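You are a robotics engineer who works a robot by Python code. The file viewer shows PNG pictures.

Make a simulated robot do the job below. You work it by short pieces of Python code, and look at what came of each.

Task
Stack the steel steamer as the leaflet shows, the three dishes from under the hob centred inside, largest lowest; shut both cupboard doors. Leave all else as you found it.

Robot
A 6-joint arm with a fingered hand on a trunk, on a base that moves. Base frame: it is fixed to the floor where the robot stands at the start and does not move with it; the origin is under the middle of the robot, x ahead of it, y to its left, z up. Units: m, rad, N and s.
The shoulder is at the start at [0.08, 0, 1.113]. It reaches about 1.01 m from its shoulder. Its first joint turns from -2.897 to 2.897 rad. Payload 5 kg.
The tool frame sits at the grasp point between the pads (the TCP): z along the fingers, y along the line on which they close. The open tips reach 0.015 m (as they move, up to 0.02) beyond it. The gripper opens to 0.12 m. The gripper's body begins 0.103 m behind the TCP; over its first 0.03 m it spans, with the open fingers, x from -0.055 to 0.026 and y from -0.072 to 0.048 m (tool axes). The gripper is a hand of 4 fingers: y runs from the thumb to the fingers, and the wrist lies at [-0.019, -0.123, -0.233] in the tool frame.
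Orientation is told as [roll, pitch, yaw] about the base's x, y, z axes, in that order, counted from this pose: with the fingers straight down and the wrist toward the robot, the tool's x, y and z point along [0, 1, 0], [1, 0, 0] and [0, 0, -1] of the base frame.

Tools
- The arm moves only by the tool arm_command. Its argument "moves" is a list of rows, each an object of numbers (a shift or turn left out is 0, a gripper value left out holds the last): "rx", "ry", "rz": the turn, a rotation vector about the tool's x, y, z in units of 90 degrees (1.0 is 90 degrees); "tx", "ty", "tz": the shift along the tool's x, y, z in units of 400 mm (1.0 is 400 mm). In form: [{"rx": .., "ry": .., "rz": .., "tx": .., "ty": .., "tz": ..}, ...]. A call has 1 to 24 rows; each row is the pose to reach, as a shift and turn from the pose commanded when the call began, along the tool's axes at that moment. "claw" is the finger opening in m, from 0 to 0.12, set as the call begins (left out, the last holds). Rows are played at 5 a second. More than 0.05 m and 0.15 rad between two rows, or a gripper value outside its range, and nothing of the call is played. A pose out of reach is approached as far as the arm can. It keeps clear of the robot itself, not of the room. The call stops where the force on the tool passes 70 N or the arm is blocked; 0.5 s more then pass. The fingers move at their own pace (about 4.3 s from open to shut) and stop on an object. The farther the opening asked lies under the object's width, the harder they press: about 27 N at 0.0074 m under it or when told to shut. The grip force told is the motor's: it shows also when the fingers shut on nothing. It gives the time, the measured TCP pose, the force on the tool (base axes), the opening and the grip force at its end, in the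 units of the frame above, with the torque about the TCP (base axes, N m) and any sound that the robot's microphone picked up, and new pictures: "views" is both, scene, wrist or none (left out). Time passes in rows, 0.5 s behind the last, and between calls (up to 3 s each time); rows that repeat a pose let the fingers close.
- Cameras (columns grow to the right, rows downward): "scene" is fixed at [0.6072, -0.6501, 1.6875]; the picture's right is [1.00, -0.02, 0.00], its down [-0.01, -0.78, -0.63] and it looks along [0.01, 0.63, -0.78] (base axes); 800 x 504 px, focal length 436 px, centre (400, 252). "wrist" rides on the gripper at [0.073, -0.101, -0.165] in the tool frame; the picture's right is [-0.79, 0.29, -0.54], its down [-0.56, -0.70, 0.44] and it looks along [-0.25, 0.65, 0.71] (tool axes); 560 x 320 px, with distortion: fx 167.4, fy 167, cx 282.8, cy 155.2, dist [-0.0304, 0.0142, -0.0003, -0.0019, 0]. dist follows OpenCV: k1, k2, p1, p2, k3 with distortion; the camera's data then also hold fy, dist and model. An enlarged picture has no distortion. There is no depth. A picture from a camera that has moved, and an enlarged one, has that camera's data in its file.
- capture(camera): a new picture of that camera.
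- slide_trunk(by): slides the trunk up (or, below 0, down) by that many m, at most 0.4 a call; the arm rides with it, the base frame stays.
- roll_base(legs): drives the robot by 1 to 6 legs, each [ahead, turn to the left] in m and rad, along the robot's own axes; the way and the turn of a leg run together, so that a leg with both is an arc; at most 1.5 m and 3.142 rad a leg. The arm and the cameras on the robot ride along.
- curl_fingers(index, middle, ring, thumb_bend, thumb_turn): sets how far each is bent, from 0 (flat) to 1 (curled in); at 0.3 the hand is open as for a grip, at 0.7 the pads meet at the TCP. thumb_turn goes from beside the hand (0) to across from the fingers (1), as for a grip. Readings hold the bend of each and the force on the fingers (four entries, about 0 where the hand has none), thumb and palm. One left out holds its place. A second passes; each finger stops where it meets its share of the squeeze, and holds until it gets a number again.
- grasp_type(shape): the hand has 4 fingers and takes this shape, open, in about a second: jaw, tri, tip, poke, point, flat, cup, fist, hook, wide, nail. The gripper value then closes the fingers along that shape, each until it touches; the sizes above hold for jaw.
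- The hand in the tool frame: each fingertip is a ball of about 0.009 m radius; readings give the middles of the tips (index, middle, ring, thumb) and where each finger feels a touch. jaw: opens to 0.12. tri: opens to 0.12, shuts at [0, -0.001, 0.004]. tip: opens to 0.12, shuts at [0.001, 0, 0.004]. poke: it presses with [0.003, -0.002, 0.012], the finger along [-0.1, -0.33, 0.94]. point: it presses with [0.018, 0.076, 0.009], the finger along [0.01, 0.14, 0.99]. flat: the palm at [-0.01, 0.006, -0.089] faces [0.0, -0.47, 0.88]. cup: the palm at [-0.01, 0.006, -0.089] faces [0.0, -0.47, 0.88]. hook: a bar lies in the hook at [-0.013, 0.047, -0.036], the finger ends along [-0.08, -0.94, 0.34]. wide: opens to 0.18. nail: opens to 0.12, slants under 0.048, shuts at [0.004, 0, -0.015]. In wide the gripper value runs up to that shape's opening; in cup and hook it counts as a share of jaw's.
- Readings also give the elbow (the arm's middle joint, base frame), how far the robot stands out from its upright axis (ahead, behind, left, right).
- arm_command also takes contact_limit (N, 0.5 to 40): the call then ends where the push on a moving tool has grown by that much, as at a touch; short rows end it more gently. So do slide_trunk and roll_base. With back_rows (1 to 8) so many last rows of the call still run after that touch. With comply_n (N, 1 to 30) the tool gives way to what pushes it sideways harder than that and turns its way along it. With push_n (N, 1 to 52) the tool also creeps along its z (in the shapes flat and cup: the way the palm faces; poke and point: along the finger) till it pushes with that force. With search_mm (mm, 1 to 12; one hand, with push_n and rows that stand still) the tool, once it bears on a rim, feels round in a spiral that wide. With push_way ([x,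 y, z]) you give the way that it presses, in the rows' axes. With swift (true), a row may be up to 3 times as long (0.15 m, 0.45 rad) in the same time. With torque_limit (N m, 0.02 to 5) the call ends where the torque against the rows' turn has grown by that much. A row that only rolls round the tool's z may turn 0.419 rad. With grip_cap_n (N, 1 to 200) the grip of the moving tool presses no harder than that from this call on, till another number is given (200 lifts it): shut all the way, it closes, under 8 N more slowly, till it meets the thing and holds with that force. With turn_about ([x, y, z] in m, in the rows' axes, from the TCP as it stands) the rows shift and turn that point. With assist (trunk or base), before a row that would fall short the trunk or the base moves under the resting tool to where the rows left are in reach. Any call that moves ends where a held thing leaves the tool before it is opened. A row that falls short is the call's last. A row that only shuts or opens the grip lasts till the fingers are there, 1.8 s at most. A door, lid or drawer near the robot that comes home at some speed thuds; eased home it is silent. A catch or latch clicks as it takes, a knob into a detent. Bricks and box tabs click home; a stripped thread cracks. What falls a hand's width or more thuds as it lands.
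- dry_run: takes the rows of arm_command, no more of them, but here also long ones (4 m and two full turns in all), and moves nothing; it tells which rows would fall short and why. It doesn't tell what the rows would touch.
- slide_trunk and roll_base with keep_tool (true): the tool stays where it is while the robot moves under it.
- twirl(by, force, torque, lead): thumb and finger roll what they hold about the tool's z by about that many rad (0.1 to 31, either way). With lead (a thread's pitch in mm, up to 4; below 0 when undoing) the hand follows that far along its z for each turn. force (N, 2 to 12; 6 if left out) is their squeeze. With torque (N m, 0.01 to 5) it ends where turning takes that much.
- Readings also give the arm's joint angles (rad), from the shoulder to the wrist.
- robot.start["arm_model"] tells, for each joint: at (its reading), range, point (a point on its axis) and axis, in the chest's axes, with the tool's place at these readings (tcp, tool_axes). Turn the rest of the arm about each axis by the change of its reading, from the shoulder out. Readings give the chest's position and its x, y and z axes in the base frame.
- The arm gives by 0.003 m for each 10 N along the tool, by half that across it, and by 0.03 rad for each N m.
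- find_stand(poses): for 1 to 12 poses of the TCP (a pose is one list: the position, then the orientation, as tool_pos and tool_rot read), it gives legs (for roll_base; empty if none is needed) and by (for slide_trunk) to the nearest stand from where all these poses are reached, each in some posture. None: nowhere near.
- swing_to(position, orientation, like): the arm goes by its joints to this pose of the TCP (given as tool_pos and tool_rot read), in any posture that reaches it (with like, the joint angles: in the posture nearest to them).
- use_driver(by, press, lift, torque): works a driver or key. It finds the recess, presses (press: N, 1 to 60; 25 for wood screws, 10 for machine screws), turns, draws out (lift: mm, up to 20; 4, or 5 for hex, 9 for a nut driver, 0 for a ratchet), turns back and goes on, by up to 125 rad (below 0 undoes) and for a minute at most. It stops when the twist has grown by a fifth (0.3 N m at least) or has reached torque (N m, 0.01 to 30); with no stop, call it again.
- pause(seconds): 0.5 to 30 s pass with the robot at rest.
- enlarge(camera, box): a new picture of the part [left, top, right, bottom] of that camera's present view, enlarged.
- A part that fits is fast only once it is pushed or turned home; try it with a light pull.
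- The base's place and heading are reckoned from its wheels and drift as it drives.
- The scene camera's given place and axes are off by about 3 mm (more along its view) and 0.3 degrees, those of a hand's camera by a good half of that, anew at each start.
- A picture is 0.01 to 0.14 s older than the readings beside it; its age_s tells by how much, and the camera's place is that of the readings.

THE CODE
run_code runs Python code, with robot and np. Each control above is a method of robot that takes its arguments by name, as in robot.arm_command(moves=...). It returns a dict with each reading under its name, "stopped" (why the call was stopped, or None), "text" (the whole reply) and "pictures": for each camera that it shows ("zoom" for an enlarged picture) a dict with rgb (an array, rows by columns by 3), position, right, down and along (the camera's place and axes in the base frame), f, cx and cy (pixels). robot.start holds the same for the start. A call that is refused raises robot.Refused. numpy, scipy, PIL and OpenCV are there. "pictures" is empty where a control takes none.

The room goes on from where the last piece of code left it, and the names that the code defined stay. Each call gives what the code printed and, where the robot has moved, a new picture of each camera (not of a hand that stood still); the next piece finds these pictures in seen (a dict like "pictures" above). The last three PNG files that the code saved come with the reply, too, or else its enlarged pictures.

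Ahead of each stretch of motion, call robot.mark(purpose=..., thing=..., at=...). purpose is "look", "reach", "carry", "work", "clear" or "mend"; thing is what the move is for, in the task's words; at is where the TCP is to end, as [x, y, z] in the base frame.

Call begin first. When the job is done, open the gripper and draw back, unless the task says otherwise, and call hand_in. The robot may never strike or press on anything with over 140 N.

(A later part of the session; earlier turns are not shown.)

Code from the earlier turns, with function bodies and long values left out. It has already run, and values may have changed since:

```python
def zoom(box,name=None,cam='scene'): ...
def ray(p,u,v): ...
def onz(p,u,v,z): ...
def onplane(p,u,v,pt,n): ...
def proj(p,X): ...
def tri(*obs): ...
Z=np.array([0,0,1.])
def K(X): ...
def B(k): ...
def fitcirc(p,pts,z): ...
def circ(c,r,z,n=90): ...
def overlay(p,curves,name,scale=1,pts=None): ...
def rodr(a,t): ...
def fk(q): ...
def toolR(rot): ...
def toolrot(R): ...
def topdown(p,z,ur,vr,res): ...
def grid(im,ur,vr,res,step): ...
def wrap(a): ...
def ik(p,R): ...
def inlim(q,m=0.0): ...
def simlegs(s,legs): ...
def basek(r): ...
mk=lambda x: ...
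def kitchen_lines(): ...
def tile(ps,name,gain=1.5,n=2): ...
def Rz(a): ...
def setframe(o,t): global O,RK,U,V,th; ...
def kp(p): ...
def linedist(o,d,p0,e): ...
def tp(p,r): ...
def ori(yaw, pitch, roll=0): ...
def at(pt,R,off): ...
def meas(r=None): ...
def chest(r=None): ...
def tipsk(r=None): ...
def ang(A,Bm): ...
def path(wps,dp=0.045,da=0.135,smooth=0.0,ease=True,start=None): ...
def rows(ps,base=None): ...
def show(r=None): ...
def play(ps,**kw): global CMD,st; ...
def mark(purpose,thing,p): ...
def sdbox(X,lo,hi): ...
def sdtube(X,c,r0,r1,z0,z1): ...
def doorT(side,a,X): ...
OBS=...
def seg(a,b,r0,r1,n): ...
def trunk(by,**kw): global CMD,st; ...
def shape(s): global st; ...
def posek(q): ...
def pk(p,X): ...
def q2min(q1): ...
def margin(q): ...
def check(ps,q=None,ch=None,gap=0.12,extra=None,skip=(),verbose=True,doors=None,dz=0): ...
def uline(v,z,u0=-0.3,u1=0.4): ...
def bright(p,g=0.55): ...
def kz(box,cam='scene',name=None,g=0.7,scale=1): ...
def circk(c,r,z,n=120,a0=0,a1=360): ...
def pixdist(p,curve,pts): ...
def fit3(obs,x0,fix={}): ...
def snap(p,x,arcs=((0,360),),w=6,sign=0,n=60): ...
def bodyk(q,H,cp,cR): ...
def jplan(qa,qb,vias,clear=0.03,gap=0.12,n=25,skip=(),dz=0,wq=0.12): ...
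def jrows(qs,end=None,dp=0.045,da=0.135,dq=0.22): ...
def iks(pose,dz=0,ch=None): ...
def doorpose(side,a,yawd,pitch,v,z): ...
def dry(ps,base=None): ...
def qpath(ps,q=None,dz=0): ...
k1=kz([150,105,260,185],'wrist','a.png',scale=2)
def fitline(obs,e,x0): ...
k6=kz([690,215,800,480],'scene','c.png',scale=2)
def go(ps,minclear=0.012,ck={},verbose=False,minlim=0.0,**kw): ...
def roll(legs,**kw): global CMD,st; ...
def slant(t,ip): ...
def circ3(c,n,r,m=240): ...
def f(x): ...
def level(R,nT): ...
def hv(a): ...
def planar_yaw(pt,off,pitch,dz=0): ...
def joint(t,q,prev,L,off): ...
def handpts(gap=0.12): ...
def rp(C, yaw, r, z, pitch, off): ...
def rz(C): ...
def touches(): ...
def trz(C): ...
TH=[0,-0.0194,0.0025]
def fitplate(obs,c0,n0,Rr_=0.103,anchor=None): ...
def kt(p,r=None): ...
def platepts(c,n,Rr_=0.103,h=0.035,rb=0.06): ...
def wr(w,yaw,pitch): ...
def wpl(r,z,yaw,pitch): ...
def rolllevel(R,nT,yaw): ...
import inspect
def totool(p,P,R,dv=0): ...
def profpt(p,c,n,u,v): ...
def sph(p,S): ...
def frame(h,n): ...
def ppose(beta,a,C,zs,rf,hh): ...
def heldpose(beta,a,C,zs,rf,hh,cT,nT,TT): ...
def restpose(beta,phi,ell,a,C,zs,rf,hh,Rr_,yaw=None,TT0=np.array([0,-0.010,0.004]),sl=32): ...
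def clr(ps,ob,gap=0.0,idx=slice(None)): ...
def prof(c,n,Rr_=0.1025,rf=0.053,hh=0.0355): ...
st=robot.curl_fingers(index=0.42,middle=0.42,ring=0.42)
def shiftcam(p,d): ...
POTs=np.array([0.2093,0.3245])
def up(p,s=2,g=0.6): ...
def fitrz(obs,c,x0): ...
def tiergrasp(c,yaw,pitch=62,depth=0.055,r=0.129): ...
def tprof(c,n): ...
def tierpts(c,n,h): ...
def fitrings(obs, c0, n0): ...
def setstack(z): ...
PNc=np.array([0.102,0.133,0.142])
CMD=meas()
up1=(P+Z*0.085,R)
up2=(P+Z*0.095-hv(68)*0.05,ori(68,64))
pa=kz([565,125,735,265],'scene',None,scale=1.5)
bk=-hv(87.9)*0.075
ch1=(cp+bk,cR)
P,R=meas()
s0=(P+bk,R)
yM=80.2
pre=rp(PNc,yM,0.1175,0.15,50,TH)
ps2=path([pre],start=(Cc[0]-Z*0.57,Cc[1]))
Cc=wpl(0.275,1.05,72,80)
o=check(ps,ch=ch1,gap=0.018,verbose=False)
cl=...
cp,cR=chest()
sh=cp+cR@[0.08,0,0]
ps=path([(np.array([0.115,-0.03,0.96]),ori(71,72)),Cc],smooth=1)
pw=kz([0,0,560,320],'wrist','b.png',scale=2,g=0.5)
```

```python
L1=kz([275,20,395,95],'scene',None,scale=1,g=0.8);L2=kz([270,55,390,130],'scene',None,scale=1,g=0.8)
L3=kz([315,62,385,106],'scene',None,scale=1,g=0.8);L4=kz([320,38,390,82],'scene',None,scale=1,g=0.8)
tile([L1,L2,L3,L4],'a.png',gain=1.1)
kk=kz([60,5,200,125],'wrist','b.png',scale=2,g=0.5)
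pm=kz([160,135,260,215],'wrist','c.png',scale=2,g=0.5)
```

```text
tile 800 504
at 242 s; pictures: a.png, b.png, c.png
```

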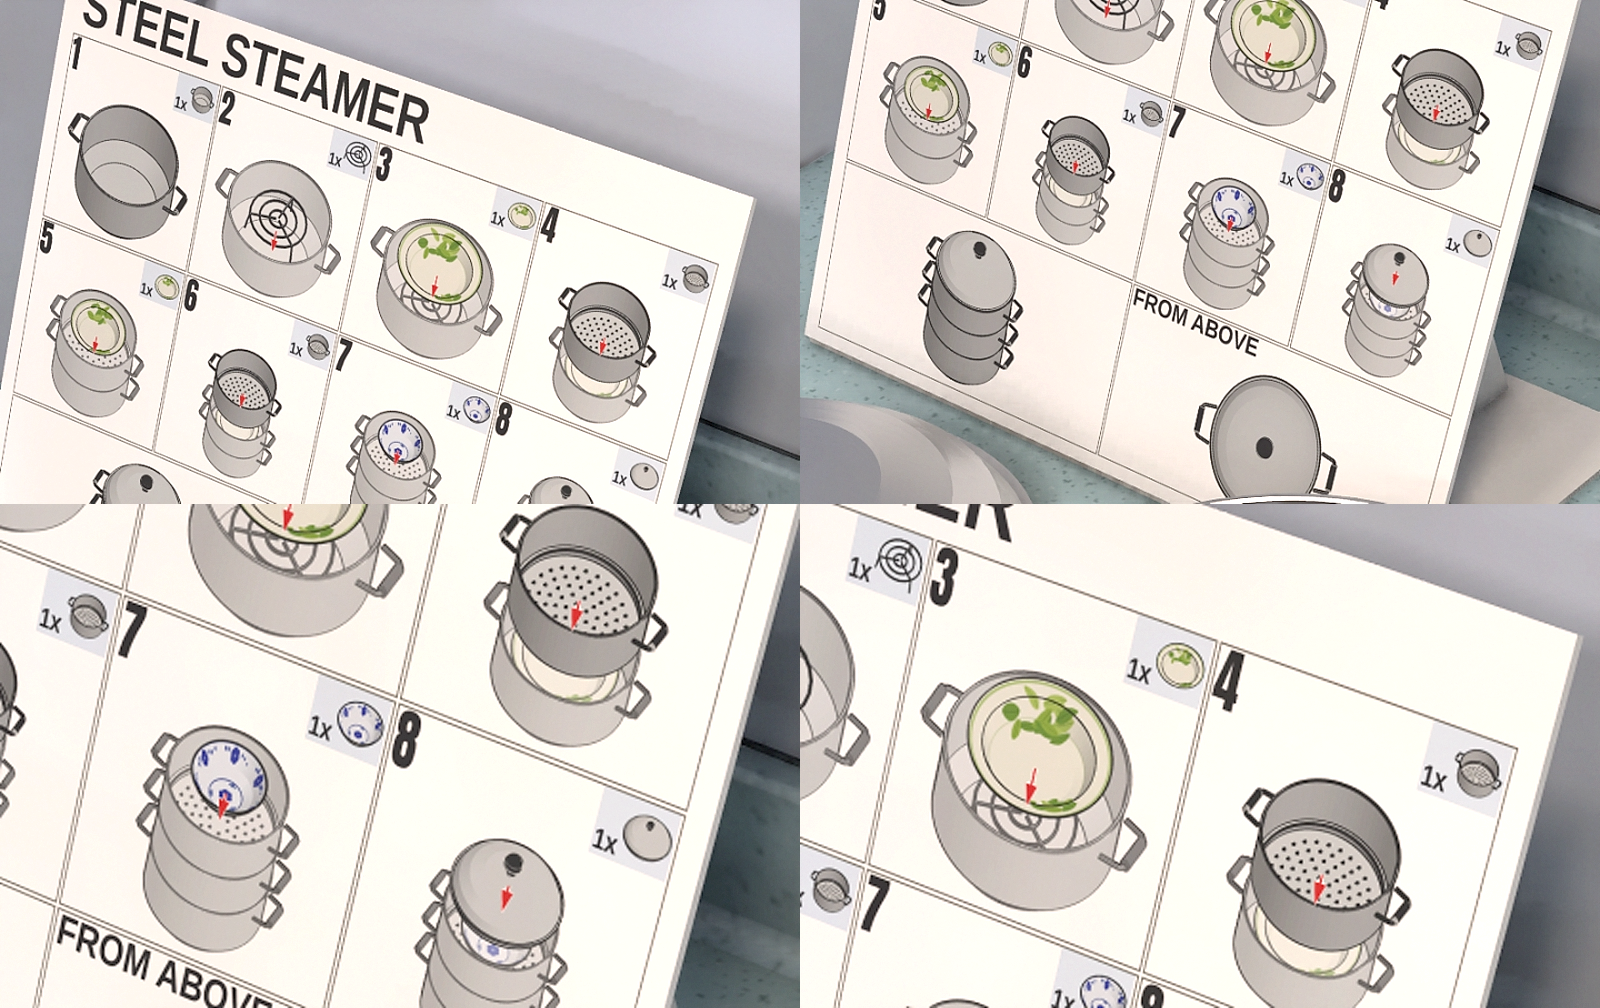

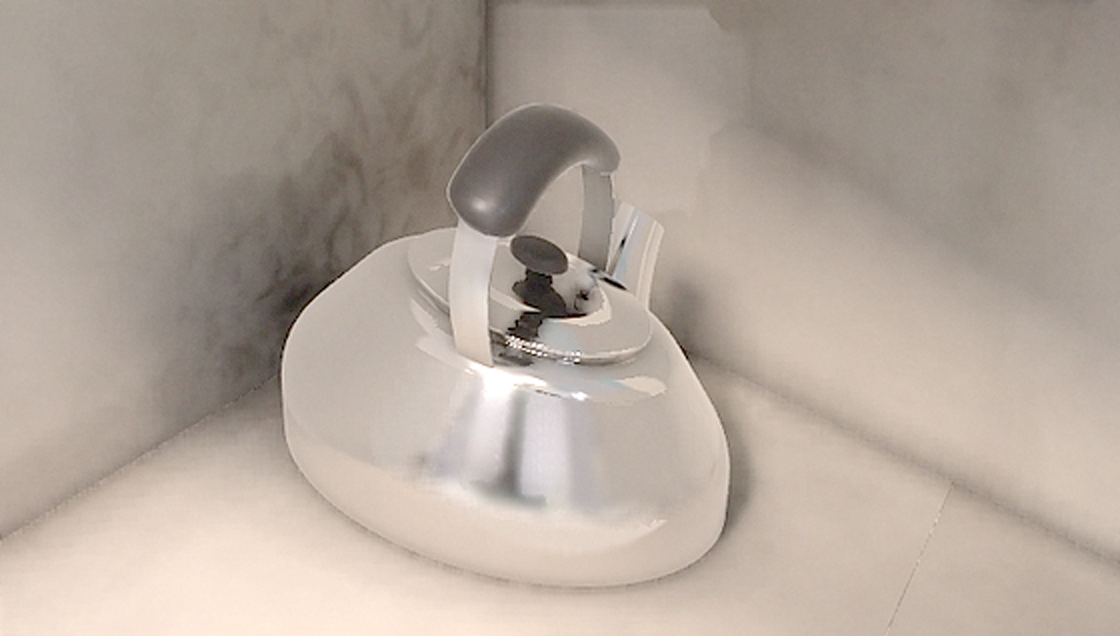

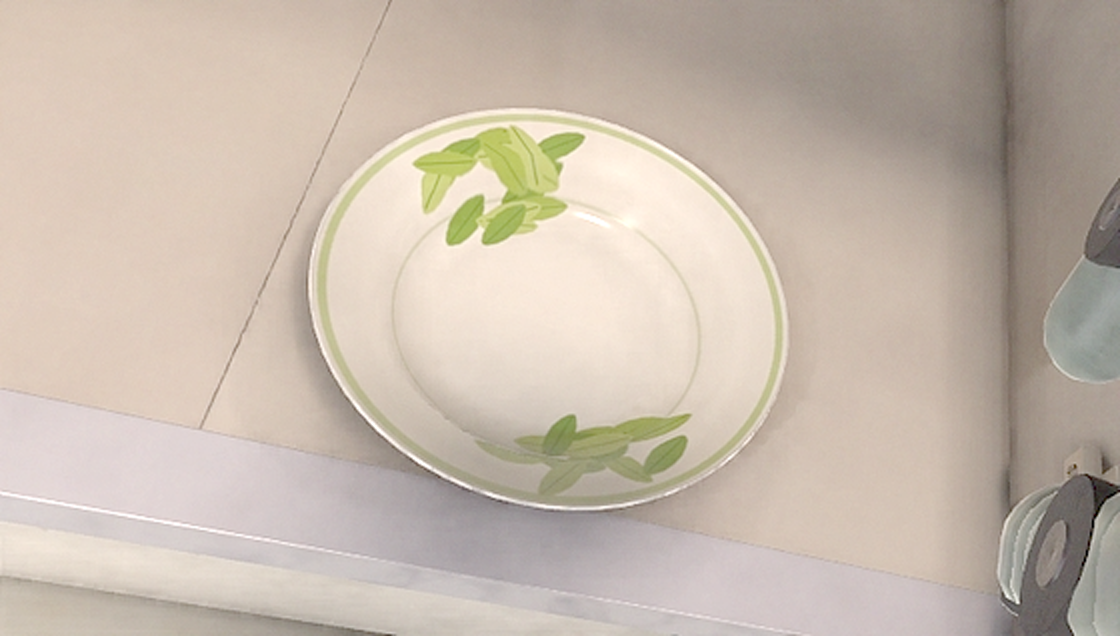

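```python
ks=kz([420,280,490,335],'scene','a.png',scale=1.5,g=0.5)
e1=[(287,440),(310,485),(360,527),(440,562),(520,581),(600,585),(670,573),(715,545)]
e2=[(293,410),(310,455),(360,505),(430,548),(510,568),(590,560),(650,525)]
e3=[(193,370),(215,400),(250,418),(300,424),(340,410)]
for obs in ([(kk,e1),(k1,e2)],[(kk,e1),(k1,e2),(k6,e3)],[(kk,e1),(k6,e3)]): print(fit3(obs,[-0.2165,0.356,0.12,0.1]))
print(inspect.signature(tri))
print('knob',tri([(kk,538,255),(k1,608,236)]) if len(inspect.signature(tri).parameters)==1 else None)
```

```text
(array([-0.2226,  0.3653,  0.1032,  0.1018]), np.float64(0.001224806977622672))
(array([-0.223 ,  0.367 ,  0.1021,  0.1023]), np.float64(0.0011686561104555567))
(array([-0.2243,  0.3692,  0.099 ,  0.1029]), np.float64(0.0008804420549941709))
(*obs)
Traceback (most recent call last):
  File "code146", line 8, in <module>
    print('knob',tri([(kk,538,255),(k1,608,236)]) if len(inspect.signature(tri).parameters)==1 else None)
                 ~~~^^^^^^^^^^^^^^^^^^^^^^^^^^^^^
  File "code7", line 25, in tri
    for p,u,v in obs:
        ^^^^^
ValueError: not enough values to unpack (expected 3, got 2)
at 242 s; pictures: a.png
```

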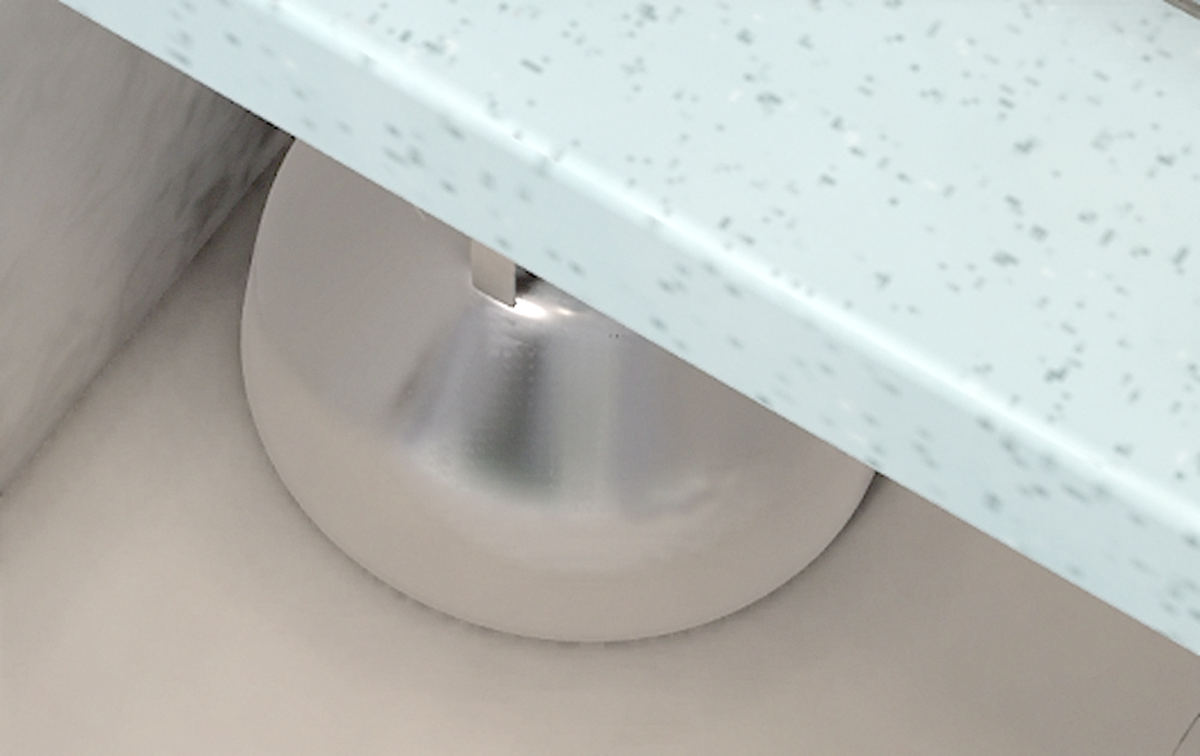

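```python
e=[(309,280),(330,205),(400,138),(520,107),(640,133),(740,208),(789,320),(765,420),(690,486),(570,510),(450,484),(350,395)]
xm,r_=fit3([(pm,e)],[0.102,0.133,0.142,0.0945],{2:0.142});print(xm,r_)
PNc[:2]=xm[:2]
trunk(-0.2)
cp,cR=chest();sh=cp+cR@[0.08,0,0]
yM=planar_yaw(PNc-hv(80)*0.0835,np.array(TH)+[-0.004,0,0],50);print(yM)
pre=rp(PNc,yM,0.122,0.150,50,TH)
CMD=meas();ps=path([pre],da=0.11)
go(ps,ck=dict(gap=0.018),verbose=True)
pw=kz([140,90,380,290],'wrist',None,scale=2.5,g=0.5);pa=kz([440,345,560,435],'scene',None,scale=1.5,g=0.6)
overlay(pw,[circk(PNc,0.0945,0.142)],'b.png');overlay(pa,[circk(PNc,0.0945,0.142)],'a.png')
```

```text
[0.1022 0.1293 0.142  0.0946] 0.0004694600178320381
t 244.5 stop: None | p [ 0.123  -0.0999  0.2827] err mm [ 1.6 -2.7 -0.4] deg [ 0.44  0.15 -0.15] F [ 0.5  0.9 -0.5] T [ 0.01 -0.    0.  ] gap 0.0179 grip 0.1 ff [0.0, 0.0, 0.0, 0.1, 0.1, 0.0] q [0.288, -0.192, 0.0, 2.314, 0.005, -1.297, -0.002] chest z 0.7541
80.0900272913308
Traceback (most recent call last):
  File "code147", line 10, in <module>
    go(ps,ck=dict(gap=0.018),verbose=True)
    ~~^^^^^^^^^^^^^^^^^^^^^^^^^^^^^^^^^^^^
  File "code53", line 3, in go
    o=check(ps,verbose=False,**ck);t=dry(ps)
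  File "code29", line 10, in check
    sols=ik(cR.T@(p-cp),cR.T@R)
  File "code17", line 15, in ik
    if d>L1+L2 or d<0.1: return out
         ~~^~~
TypeError: unsupported operand type(s) for +: 'dict' and 'dict'
at 245 s; pictures: scene, wrist
```

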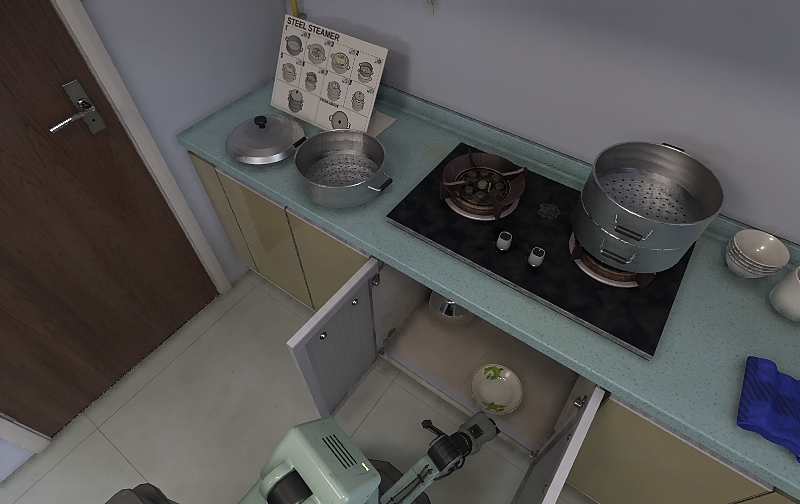

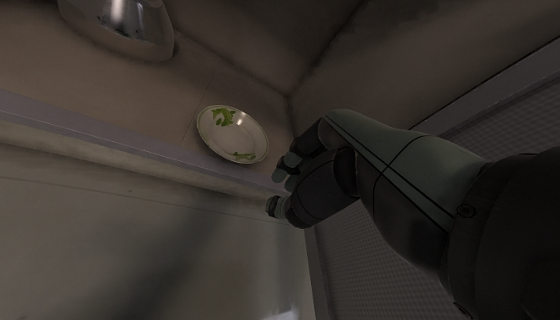

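```python
import linecache,types,builtins
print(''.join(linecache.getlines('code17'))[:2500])
used=set()
def names(c):
    s=set(c.co_names)
    for k in c.co_consts:
        if isinstance(k,types.CodeType): s|=names(k)
    return s
for k,v in list(globals().items()):
    if isinstance(v,types.FunctionType) and v.__code__.co_filename.startswith('code'): used|=names(v.__code__)
for v in OBS.values(): used|=names(v.__code__)
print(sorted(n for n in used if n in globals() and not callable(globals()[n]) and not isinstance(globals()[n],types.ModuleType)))
```

```text
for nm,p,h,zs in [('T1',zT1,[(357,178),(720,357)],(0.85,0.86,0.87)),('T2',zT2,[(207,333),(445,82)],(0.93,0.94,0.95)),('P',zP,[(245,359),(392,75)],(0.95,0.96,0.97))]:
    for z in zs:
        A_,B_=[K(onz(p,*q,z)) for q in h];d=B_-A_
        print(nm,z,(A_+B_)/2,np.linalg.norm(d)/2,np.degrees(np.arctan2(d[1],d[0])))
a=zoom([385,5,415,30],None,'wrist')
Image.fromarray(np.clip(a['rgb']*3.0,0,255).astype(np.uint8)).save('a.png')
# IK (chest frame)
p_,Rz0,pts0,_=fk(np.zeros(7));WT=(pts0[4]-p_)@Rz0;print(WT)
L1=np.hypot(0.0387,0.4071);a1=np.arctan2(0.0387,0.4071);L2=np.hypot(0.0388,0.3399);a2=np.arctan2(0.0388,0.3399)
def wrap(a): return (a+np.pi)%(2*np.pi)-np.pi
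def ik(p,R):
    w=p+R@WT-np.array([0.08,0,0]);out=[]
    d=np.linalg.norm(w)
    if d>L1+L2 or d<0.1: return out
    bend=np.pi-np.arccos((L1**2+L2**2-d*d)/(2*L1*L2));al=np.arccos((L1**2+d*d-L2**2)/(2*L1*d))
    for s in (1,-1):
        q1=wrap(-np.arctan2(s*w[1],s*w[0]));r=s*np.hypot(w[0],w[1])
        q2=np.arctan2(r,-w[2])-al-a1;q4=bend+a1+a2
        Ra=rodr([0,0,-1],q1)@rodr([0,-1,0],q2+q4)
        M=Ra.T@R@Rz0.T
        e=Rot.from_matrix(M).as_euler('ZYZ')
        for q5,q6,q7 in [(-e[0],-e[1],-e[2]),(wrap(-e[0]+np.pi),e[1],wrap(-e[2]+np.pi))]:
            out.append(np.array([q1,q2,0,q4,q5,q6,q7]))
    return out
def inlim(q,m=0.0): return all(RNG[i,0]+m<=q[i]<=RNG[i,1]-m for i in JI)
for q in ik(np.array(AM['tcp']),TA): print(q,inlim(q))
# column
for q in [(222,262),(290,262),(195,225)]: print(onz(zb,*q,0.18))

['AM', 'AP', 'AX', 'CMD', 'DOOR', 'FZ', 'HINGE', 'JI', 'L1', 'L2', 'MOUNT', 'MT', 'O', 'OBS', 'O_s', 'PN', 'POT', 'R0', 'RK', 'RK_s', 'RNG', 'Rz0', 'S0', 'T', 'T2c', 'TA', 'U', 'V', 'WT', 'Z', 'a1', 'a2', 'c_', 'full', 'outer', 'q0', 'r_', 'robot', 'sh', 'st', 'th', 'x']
at 245 s; pictures: none, as the robot has not moved
```

```python
L1=np.hypot(0.0387,0.4071);L2=np.hypot(0.0388,0.3399)
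pm2=kz([175,90,295,200],'wrist','c.png',scale=2,g=0.5)
CMD=meas();ps=path([pre],da=0.11)
go(ps,ck=dict(gap=0.018),verbose=True)
pw=kz([140,90,380,290],'wrist',None,scale=2.5,g=0.5);pa=kz([440,345,560,435],'scene',None,scale=1.5,g=0.6)
overlay(pw,[circk(PNc,0.0945,0.142)],'b.png');overlay(pa,[circk(PNc,0.0945,0.142)],'a.png')
```

```text
rows 7 clear 0.022 lim 0.03 step 0.21 would fall short: row 6, 7 (row 6: the arm would meet the robot's body; short by 0.014 m and 0.035 rad; the last pose is in reach with the trunk moved by 0.15 m; with assist the robot looks for a place from which the rows are in reach)
0 [ 0.119 -0.088  0.271] [ 0.28 -0.22  2.26  0.01 -1.17 -0.  ] lim 0.06 step 0.12 self 0.098 doorR 0.141
1 [ 0.111 -0.067  0.251] [ 0.25 -0.24  2.17  0.01 -0.96  0.  ] lim 0.04 step 0.21 self 0.100 plateN 0.132
2 [ 0.104 -0.045  0.23 ] [ 0.22 -0.25  2.07  0.   -0.76  0.01] lim 0.03 step 0.21 self 0.099 plateN 0.104
3 [ 0.096 -0.024  0.21 ] [ 0.19 -0.24  1.94  0.   -0.55  0.01] lim 0.04 step 0.21 plateN 0.077 self 0.085
4 [ 0.089 -0.003  0.189] [ 0.17 -0.22  1.81 -0.   -0.35  0.01] lim 0.06 step 0.21 plateN 0.051 floor 0.059
5 [0.083 0.014 0.173] [ 0.15 -0.19  1.68 -0.   -0.18  0.01] lim 0.09 step 0.17 plateN 0.031 floor 0.039
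6 [0.08  0.023 0.164] [ 0.14 -0.17  1.61  0.   -0.1  -0.  ] lim 0.11 step 0.08 plateN 0.022 floor 0.030
Traceback (most recent call last):
  File "code149", line 5, in <module>
    go(ps,ck=dict(gap=0.018),verbose=True)
    ~~^^^^^^^^^^^^^^^^^^^^^^^^^^^^^^^^^^^^
  File "code53", line 7, in go
    if bad: raise RuntimeError('path not clear; nothing moved')
            ^^^^^^^^^^^^^^^^^^^^^^^^^^^^^^^^^^^^^^^^^^^^^^^^^^^
RuntimeError: path not clear; nothing moved
at 245 s; pictures: scene, wrist, c.png
```

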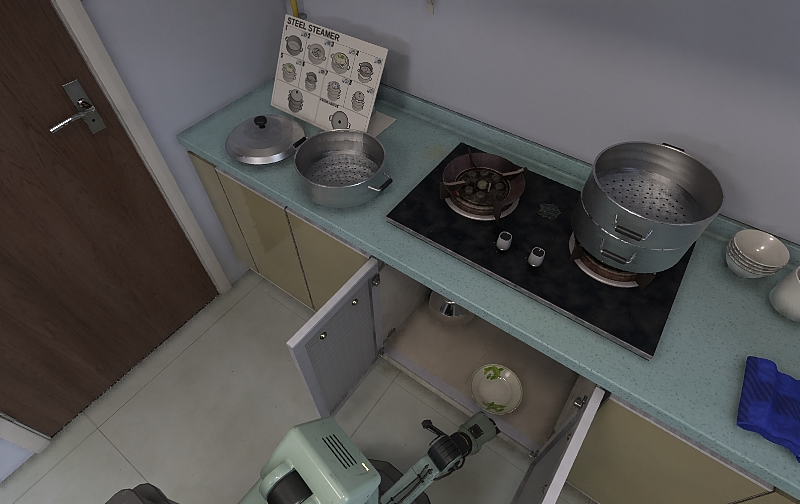

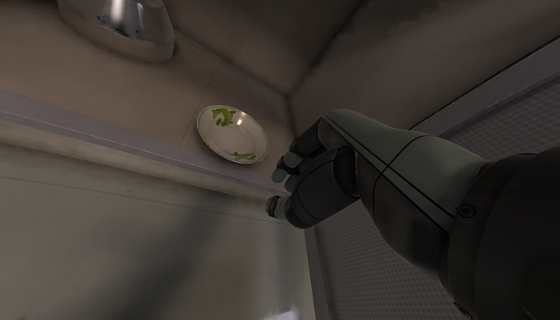

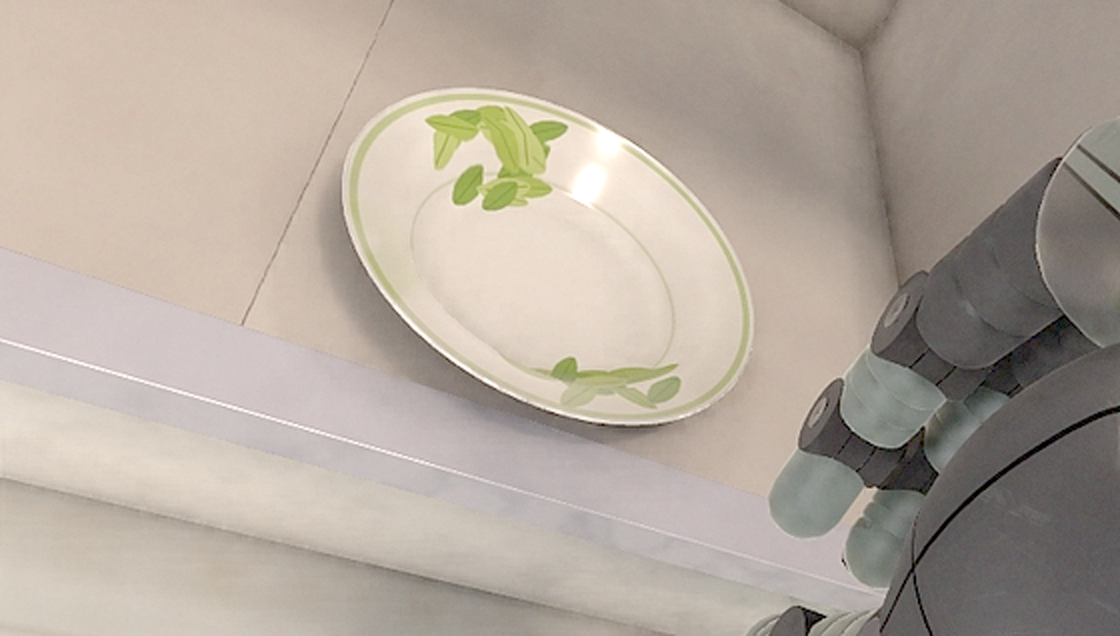

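```python
for pt in (50,52,54,56,58,62):
    out=[]
    for r_,z_ in ((0.122,0.15),(0.1075,0.129),(0.0835,0.1245),(0.0835,0.121)):
        q_=rp(PNc,yM,r_,z_,pt,TH);t=dry(path([q_]));o=check([q_],verbose=False,gap=0.018,skip=('floor','plateN'))
        out.append((t[:5], t.split('short by')[1][:110] if 'short by' in t else '',round(o[0][1],3),np.round(o[0][0][[1,3,5]],2).tolist()))
    print(pt);[print('   ',x) for x in out]
e2=[(342,195),(360,133),(410,97),(475,88),(570,111),(660,164),(730,245),(755,320),(740,380),(690,417),(620,425),(530,401),(440,349),(370,273)]
print(fit3([(pm,e),(pm2,e2)],[0.102,0.133,0.142,0.0945]),fit3([(pm2,e2)],[0.102,0.133,0.142,0.0945],{3:0.0945}))
def uline(obs):
    A=[];b=[]
    for p,pts in obs:
        for uv in pts:
            o,d=ray(p,*uv);n=np.array([d[2],-d[1]]);n/=np.linalg.norm(n);A.append(n);b.append(n@o[1:])
    return np.linalg.lstsq(np.array(A),np.array(b),rcond=None)[0]
print('sill back',uline([(pm,[(0,389),(200,429),(800,551)]),(pm2,[(0,248),(243,325),(700,474)])]))
print('sill front',uline([(pm,[(0,492),(300,552),(700,631)]),(pm2,[(0,339),(300,426),(700,541)])]))
print([onz(pm2,*uv,0.11) for uv in [(243,325),(300,426),(862,52)]])
```

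```text
50
    ('would', ' 0.012 m and 0.035 rad; the last pose is in reach with the trunk moved by 0.15 m; with assist the robot looks ', np.float64(0.034), [-0.17, 1.61, -0.1])
    ('would', ' 0.027 m and 0.07 rad; the last pose is in reach with the trunk moved by 0.15 m; with assist the robot looks f', np.float64(0.02), [-0.12, 1.5, -0.04])
    ('would', ' 0.009 m and 0.017 rad; the last pose is in reach with the trunk moved by 0.1 m; with assist the robot looks f', np.float64(0.022), [-0.06, 1.43, -0.02])
    ('would', ' 0.011 m and 0.017 rad; the last pose is in reach with the trunk moved by 0.1 m; with assist the robot looks f', np.float64(0.02), [-0.06, 1.41, -0.01])
52
    ('would', ' 0.022 m and 0.052 rad; the last pose is in reach with the trunk moved by 0.1 m; with assist the robot looks f', np.float64(0.04), [-0.17, 1.63, -0.16])
    ('would', ' 0.025 m and 0.052 rad; the last pose is in reach with the trunk moved by 0.15 m; with assist the robot looks ', np.float64(0.027), [-0.12, 1.52, -0.1])
    ('would', ' 0.004 m and 0.0 rad; the last pose is in reach with the trunk moved by 0.1 m; with assist the robot looks for', np.float64(0.028), [-0.06, 1.45, -0.08])
    ('would', ' 0.006 m and 0.017 rad; the last pose is in reach with the trunk moved by 0.1 m; with assist the robot looks f', np.float64(0.025), [-0.05, 1.43, -0.07])
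54
    ('would', ' 0.017 m and 0.052 rad; the last pose is in reach with the trunk moved by 0.1 m; with assist the robot looks f', np.float64(0.047), [-0.16, 1.65, -0.22])
    ('would', ' 0.02 m and 0.052 rad; the last pose is in reach with the trunk moved by 0.1 m; with assist the robot looks fo', np.float64(0.034), [-0.11, 1.54, -0.15])
    ('would', ' 0.031 m and 0.07 rad; the last pose is in reach with the trunk moved by 0.1 m; with assist the robot looks fo', np.float64(0.033), [-0.05, 1.46, -0.14])
    ('would', ' 0.032 m and 0.07 rad; the last pose is in reach with the trunk moved by 0.1 m; with assist the robot looks fo', np.float64(0.031), [-0.05, 1.45, -0.13])
56
    ('would', ' 0.013 m and 0.035 rad; the last pose is in reach with the trunk moved by 0.05 m; with assist the robot looks ', np.float64(0.053), [-0.15, 1.66, -0.27])
    ('would', ' 0.016 m and 0.035 rad; the last pose is in reach with the trunk moved by 0.1 m; with assist the robot looks f', np.float64(0.04), [-0.11, 1.56, -0.21])
    ('would', ' 0.024 m and 0.052 rad; the last pose is in reach with the trunk moved by 0.1 m; with assist the robot looks f', np.float64(0.039), [-0.04, 1.48, -0.2])
    ('would', ' 0.028 m and 0.052 rad; the last pose is in reach with the trunk moved by 0.1 m; with assist the robot looks f', np.float64(0.037), [-0.04, 1.47, -0.19])
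58
    ('would', ' 0.008 m and 0.017 rad; the last pose is in reach with the trunk moved by 0.05 m; with assist the robot looks ', np.float64(0.059), [-0.14, 1.68, -0.33])
    ('would', ' 0.01 m and 0.017 rad; the last pose is in reach with the trunk moved by 0.05 m; with assist the robot looks f', np.float64(0.045), [-0.1, 1.57, -0.27])
    ('would', ' 0.019 m and 0.035 rad; the last pose is in reach with the trunk moved by 0.05 m; with assist the robot looks ', np.float64(0.045), [-0.04, 1.5, -0.25])
    ('would', ' 0.022 m and 0.035 rad; the last pose is in reach with the trunk moved by 0.05 m; with assist the robot looks ', np.float64(0.043), [-0.03, 1.48, -0.24])
62
    ('every', '', np.float64(0.068), [-0.12, 1.7, -0.44])
    ('would', ' 0.016 m and 0.035 rad; the last pose is in reach with the trunk moved by 0.05 m; with assist the robot looks ', np.float64(0.055), [-0.08, 1.6, -0.38])
    ('would', ' 0.006 m and 0.017 rad; the last pose is in reach with the trunk moved by 0.05 m; with assist the robot looks ', np.float64(0.055), [-0.02, 1.52, -0.37])
    ('would', ' 0.01 m and 0.017 rad; the last pose is in reach with the trunk moved by 0.05 m; with assist the robot looks f', np.float64(0.053), [-0.02, 1.51, -0.36])
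(array([0.1006, 0.1248, 0.1491, 0.0928]), np.float64(0.0006545127415883674)) (array([0.1022, 0.1325, 0.1426, 0.0945]), np.float64(0.0003816115167865701))
sill back [0.0487 0.1204]
sill front [0.0067 0.1328]
[array([-0.0016,  0.057 ,  0.11  ]), array([0.0271, 0.0222, 0.11  ]), array([0.3336, 0.5598, 0.11  ])]
at 245 s; pictures: scene, wrist
```

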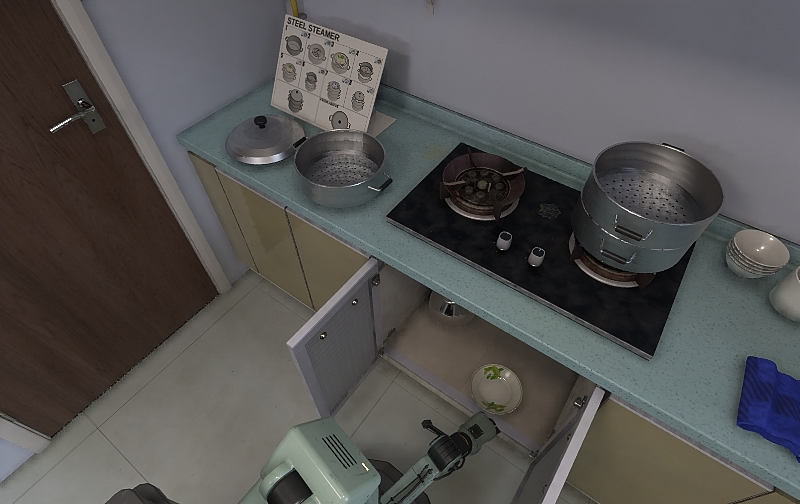

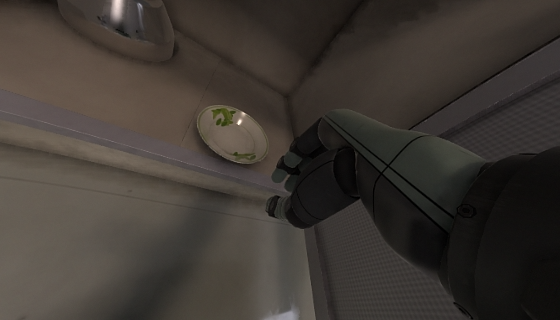

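```python
PNc=np.array([0.1022,0.1325,0.1426])
for dz in (0.06,0.08,0.1,0.12):
    print(dz);check([rp(PNc,yM,r_,z_,51,TH) for r_,z_ in ((0.122,0.15),(0.1075,0.129),(0.0835,0.1225))],gap=0.018,skip=('floor','plateN'),dz=dz)
```

```text
0.06
0 [0.08  0.026 0.164] [ 0.14 -0.11  1.38  0.03  0.06 -0.03] lim 0.17 step 1.35 self 0.051 doorR 0.189
1 [0.082 0.041 0.143] [ 0.14 -0.05  1.25  0.01  0.12 -0.01] lim 0.23 step 0.13 self 0.039 doorR 0.187
2 [0.086 0.064 0.137] [ 0.14  0.02  1.16  0.01  0.15 -0.01] lim 0.30 step 0.10 self 0.046 doorR 0.184
0.08
0 [0.08  0.026 0.164] [ 0.14 -0.09  1.3   0.01  0.12 -0.01] lim 0.19 step 1.42 self 0.053 doorR 0.189
1 [0.082 0.041 0.143] [ 0.14 -0.02  1.16  0.01  0.19 -0.01] lim 0.26 step 0.14 self 0.045 doorR 0.187
2 [0.086 0.064 0.137] [ 0.14  0.05  1.05  0.01  0.23 -0.  ] lim 0.33 step 0.11 self 0.052 doorR 0.184
0.1
0 [0.08  0.026 0.164] [ 0.14 -0.06  1.2   0.01  0.19 -0.01] lim 0.22 step 1.48 self 0.053 doorR 0.189
1 [0.082 0.041 0.143] [ 0.14  0.01  1.05  0.01  0.27 -0.  ] lim 0.29 step 0.15 self 0.050 doorR 0.187
2 [0.086 0.064 0.137] [ 0.14  0.09  0.93  0.    0.31 -0.  ] lim 0.37 step 0.12 self 0.058 doorR 0.184
0.12
0 [0.08  0.026 0.164] [ 0.14 -0.03  1.1   0.01  0.26 -0.  ] lim 0.25 step 1.56 self 0.053 doorR 0.189
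1 [0.082 0.041 0.143] [ 0.14  0.05  0.92  0.    0.35 -0.  ] lim 0.33 step 0.17 self 0.053 doorR 0.187
2 [0.086 0.064 0.137] [ 0.14  0.14  0.78  0.    0.41 -0.  ] lim 0.42 step 0.14 self 0.065 doorR 0.184
at 245 s; pictures: none, as the robot has not moved
```

```python
trunk(0.125,keep_tool=True);CMD=meas()
for pt in (50,51,52,53,54):
    W=[rp(PNc,yM,r_,z_,pt,TH) for r_,z_ in ((0.118,0.15),(0.106,0.131),(0.096,0.1265),(0.0835,0.1225))]
    print(pt,dry(path(W[:1],da=0.11)+W[1:]))
check(path(W[:1],da=0.11),gap=0.018);
```

```text
t 246.8 stop: None | p [ 0.1223 -0.0993  0.2829] err mm [-0.6  0.6  0.2] deg [-0.14 -0.07 -0.02] F [ 0.5 -0.1  0.4] T [ 0.    0.01 -0.02] gap 0.0179 grip 0.0 ff [0.1, 0.0, 0.0, 0.0, 0.1, 0.0] q [0.288, -0.269, 0.0, 1.997, 0.007, -0.904, -0.003] chest z 0.8771
50 every row is in reach
51 every row is in reach
52 every row is in reach
53 every row is in reach
54 every row is in reach
0 [ 0.117 -0.084  0.269] [ 0.27 -0.27  1.93  0.01 -0.79  0.  ] lim 0.01 step 0.12 doorR 0.142 plateN 0.156
1 [ 0.109 -0.057  0.244] [ 0.23 -0.24  1.79  0.   -0.57  0.01] lim 0.04 step 0.21 plateN 0.121 floor 0.132
2 [ 0.1   -0.029  0.219] [ 0.2  -0.2   1.62 -0.01 -0.35  0.02] lim 0.08 step 0.22 plateN 0.086 floor 0.099
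3 [ 0.091 -0.002  0.194] [ 0.17 -0.14  1.42 -0.03 -0.13  0.04] lim 0.14 step 0.23 plateN 0.053 floor 0.064
4 [0.084 0.02  0.173] [ 0.15 -0.07  1.23  0.04  0.07 -0.04] lim 0.21 step 0.20 plateN 0.030 floor 0.041
5 [0.08  0.031 0.163] [ 0.14 -0.02  1.12  0.01  0.18 -0.01] lim 0.26 step 0.11 plateN 0.016 floor 0.030
at 247 s; pictures: scene, wrist
```

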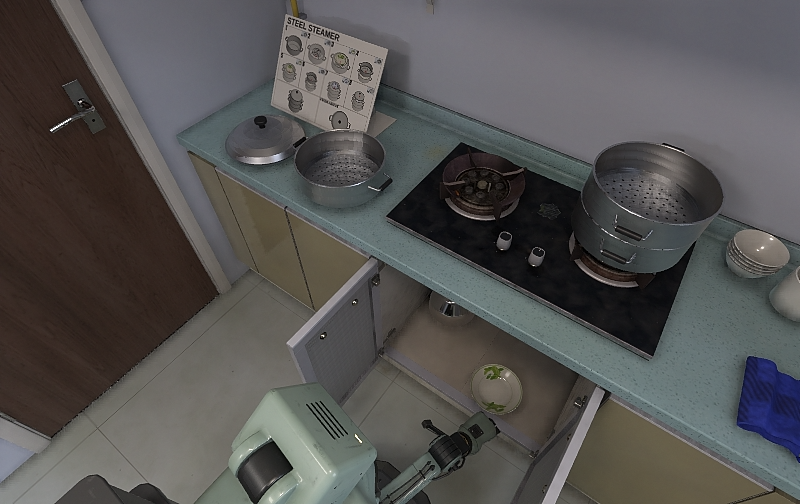

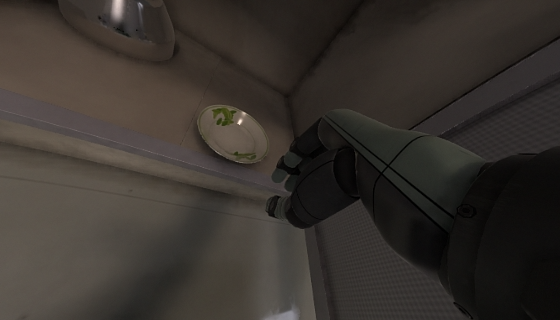

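```python
pre=rp(PNc,yM,0.118,0.148,50,TH)
ps=path([pre],da=0.11)
go(ps,ck=dict(gap=0.018))
pw=kz([140,90,380,290],'wrist',None,scale=2.5,g=0.5);pa=kz([440,345,560,435],'scene',None,scale=1.5,g=0.6)
ln=lambda v,z:np.c_[np.linspace(-0.1,0.25,20),np.full(20,v),np.full(20,z)]
overlay(pw,[circk(PNc,0.0945,0.1426),ln(0.0222,0.11),ln(0.057,0.11)],'b.png');overlay(pa,[circk(PNc,0.0945,0.142)],'a.png');rz(PNc)
```

```text
rows 7 clear 0.015 lim 0.01 step 0.22 every row is in reach
t 249.6 stop: None | p [0.0788 0.0298 0.1607] err mm [-1.4 -0.2 -1.7] deg [-0.13 -0.02  0.15] F [-0.3  0.2  0.5] T [-0.02 -0.01 -0.02] gap 0.0178 grip 0.0 ff [0.0, 0.0, 0.0, 0.1, 0.1, 0.1] q [0.134, -0.002, 0.0, 1.023, 0.017, 0.323, -0.014] chest z 0.8767
   > joints allow a turn about the tool's z of: [0.0, 0.0]
tips r,z [[0.0894, 0.1686], [0.0885, 0.1684], [0.0956, 0.1734], [0.1176, 0.145]] [[0.0082, 0.018, 0.0048], [-0.0133, 0.018, 0.005], [-0.0356, 0.0192, -0.0005], [0.0001, -0.0195, 0.0042]]
at 250 s; pictures: scene, wrist, b.png, a.png
```

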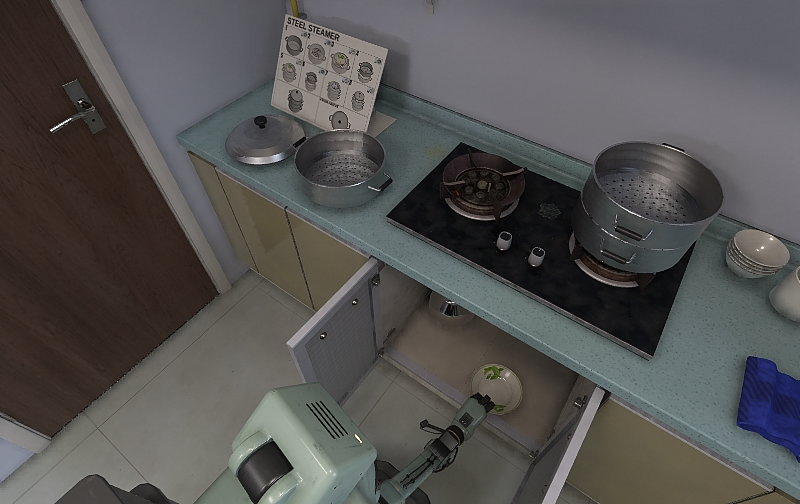

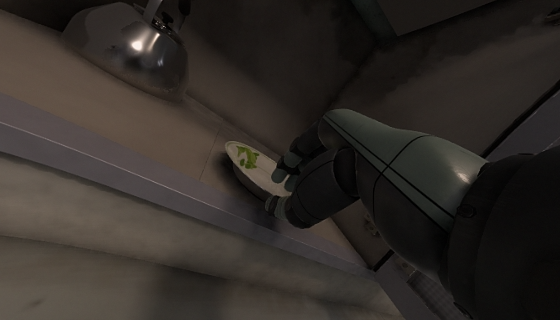

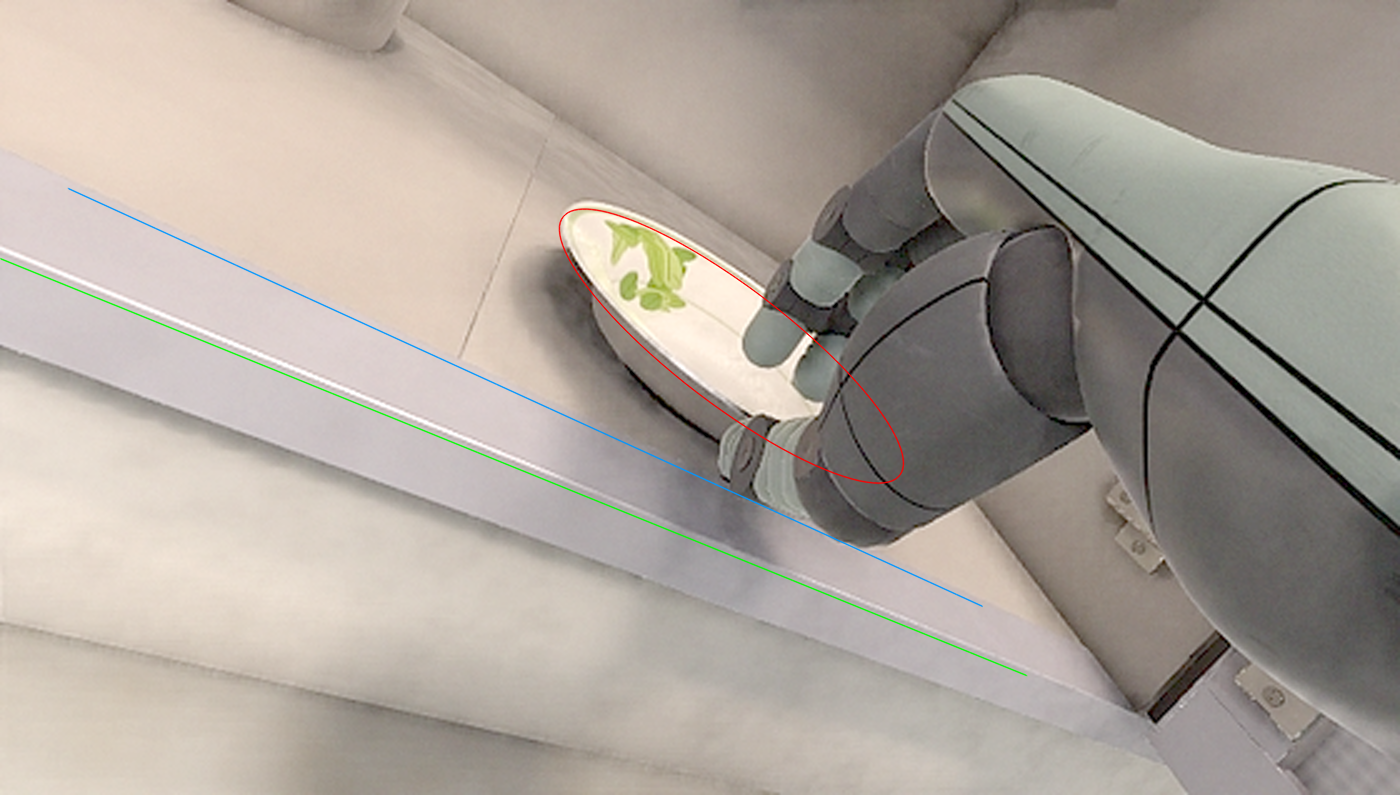

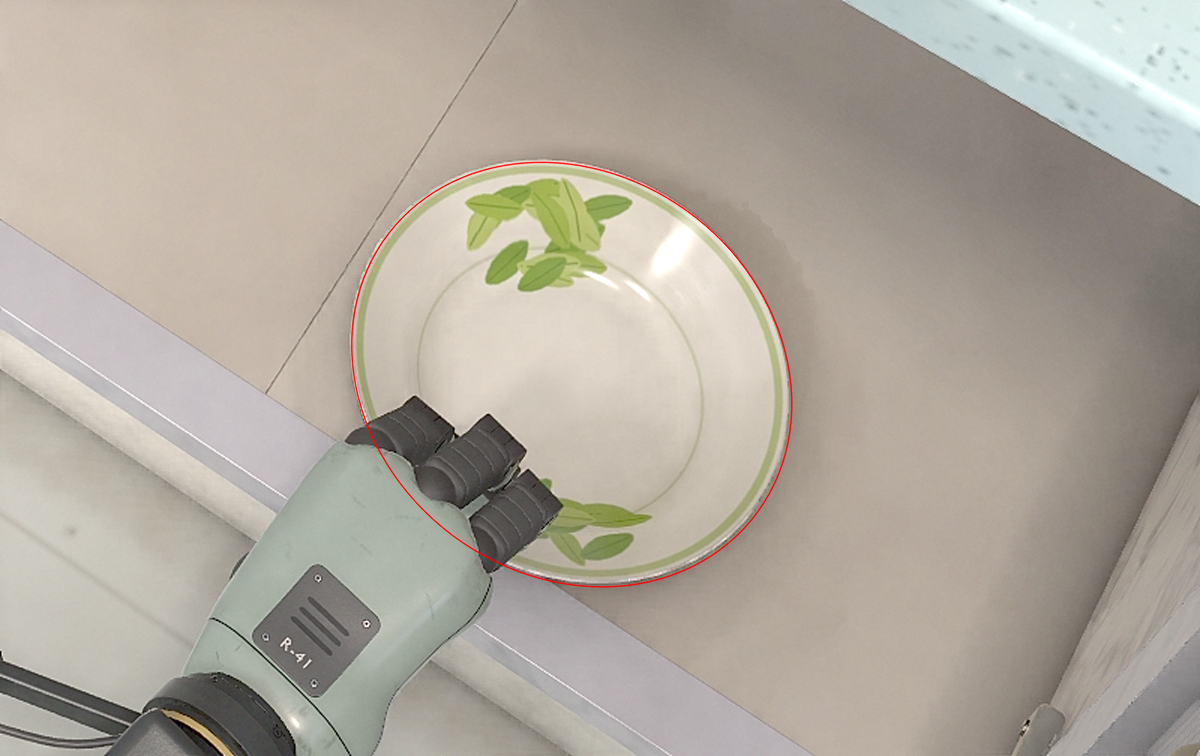

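```python
e3=[(560,225),(568,207),(590,201),(640,213),(700,246),(760,289),(815,335),(575,255),(610,300),(660,347),(710,388),(750,413)]
print(fit3([(pm2,e2),(pw,e3)],[0.102,0.133,0.142,0.0945]),fit3([(pw,e3)],[0.102,0.133,0.142,0.0945],{3:0.0945}),fit3([(pw,e3)],[0.102,0.133,0.142,0.0945],{3:0.0945,1:0.1325}))
xm,_=fit3([(pm2,e2),(pw,e3)],[0.102,0.133,0.142,0.0945])
for uv in [(592,295),(596,325),(628,368)]: print(np.round(profpt(pw,xm[:3],Z,*uv),4))
kz([45,0,230,115],'wrist','b.png',scale=2,g=0.5);
```

```text
(array([0.1002, 0.1265, 0.1479, 0.0929]), np.float64(0.0007680748626252181)) (array([0.1013, 0.1379, 0.145 , 0.0945]), np.float64(0.0006186369705594671)) (array([0.1009, 0.1325, 0.1465, 0.0945]), np.float64(0.0006853275826104364))
[ 0.0644 -0.0281]
[ 0.0553 -0.0395]
[ 0.0321 -0.0493]
at 250 s; pictures: b.png
```

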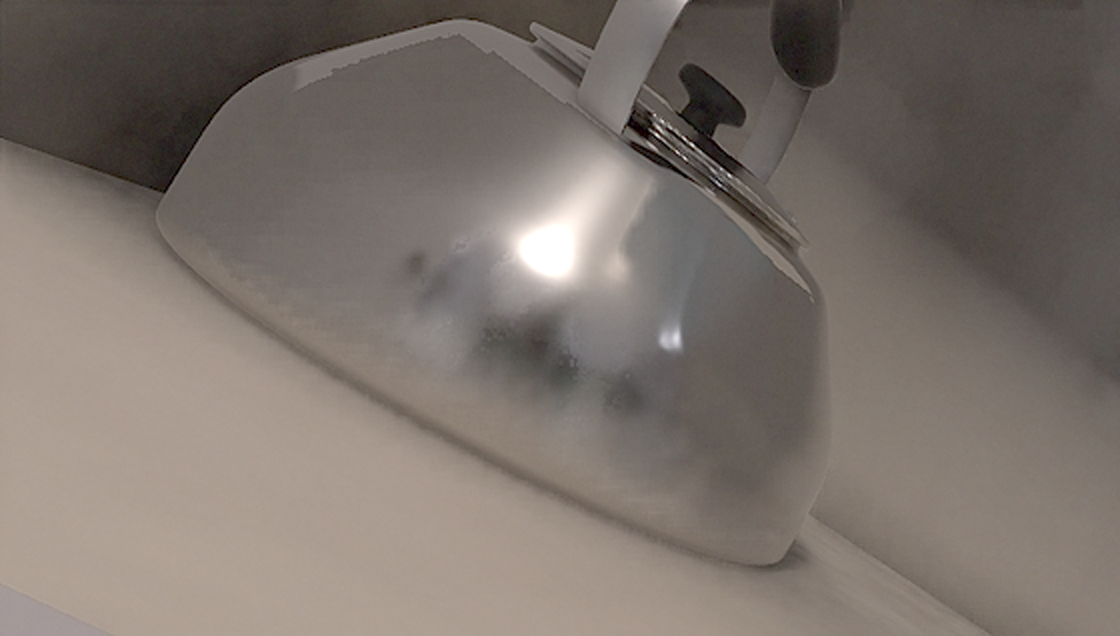

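```python
PNc=np.array([0.101,0.131,0.1465]);TH2=[0,-0.0195,0.0042]
W=[rp(PNc,yM,r_,z_,49.5,TH2) for r_,z_ in ((0.108,0.131),(0.096,0.127),(0.083,0.1255))]
CMD=meas();ps=path(W,dp=0.005,smooth=0.5)
go(ps,ck=dict(gap=0.018,skip=('plateN',)),minclear=0.002,contact_limit=2.5)
rz(PNc);trz(PNc)
pw=kz([200,120,330,240],'wrist',None,scale=2,g=0.5);overlay(pw,[circk(PNc,0.094,0.1465)],'b.png')
```

```text
rows 10 clear 0.007 lim 0.28 step 0.04 every row is in reach
t 252.1 stop: None | p [0.0847 0.0627 0.1407] err mm [-0.2  0.8 -0.7] deg [-0.34 -0.34  0.14] F [ 0.2 -0.2  0.3] T [-0.   -0.01 -0.01] gap 0.0178 grip 0.1 ff [0.0, 0.0, 0.0, 0.0, 0.0, 0.0] q [0.138, 0.143, 0.0, 0.761, 0.009, 0.447, -0.012] chest z 0.8767
   > joints allow a turn about the tool's z of: [2.618, -2.618]
tips r,z [[0.0548, 0.1486], [0.0538, 0.1486], [0.0638, 0.1537], [0.0824, 0.1249]] [[0.0082, 0.018, 0.0048], [-0.0133, 0.018, 0.005], [-0.0356, 0.0192, -0.0005], [0.0001, -0.0195, 0.0042]]
touch r,z [None, None, None, None]
at 252 s; pictures: scene, wrist, b.png
```

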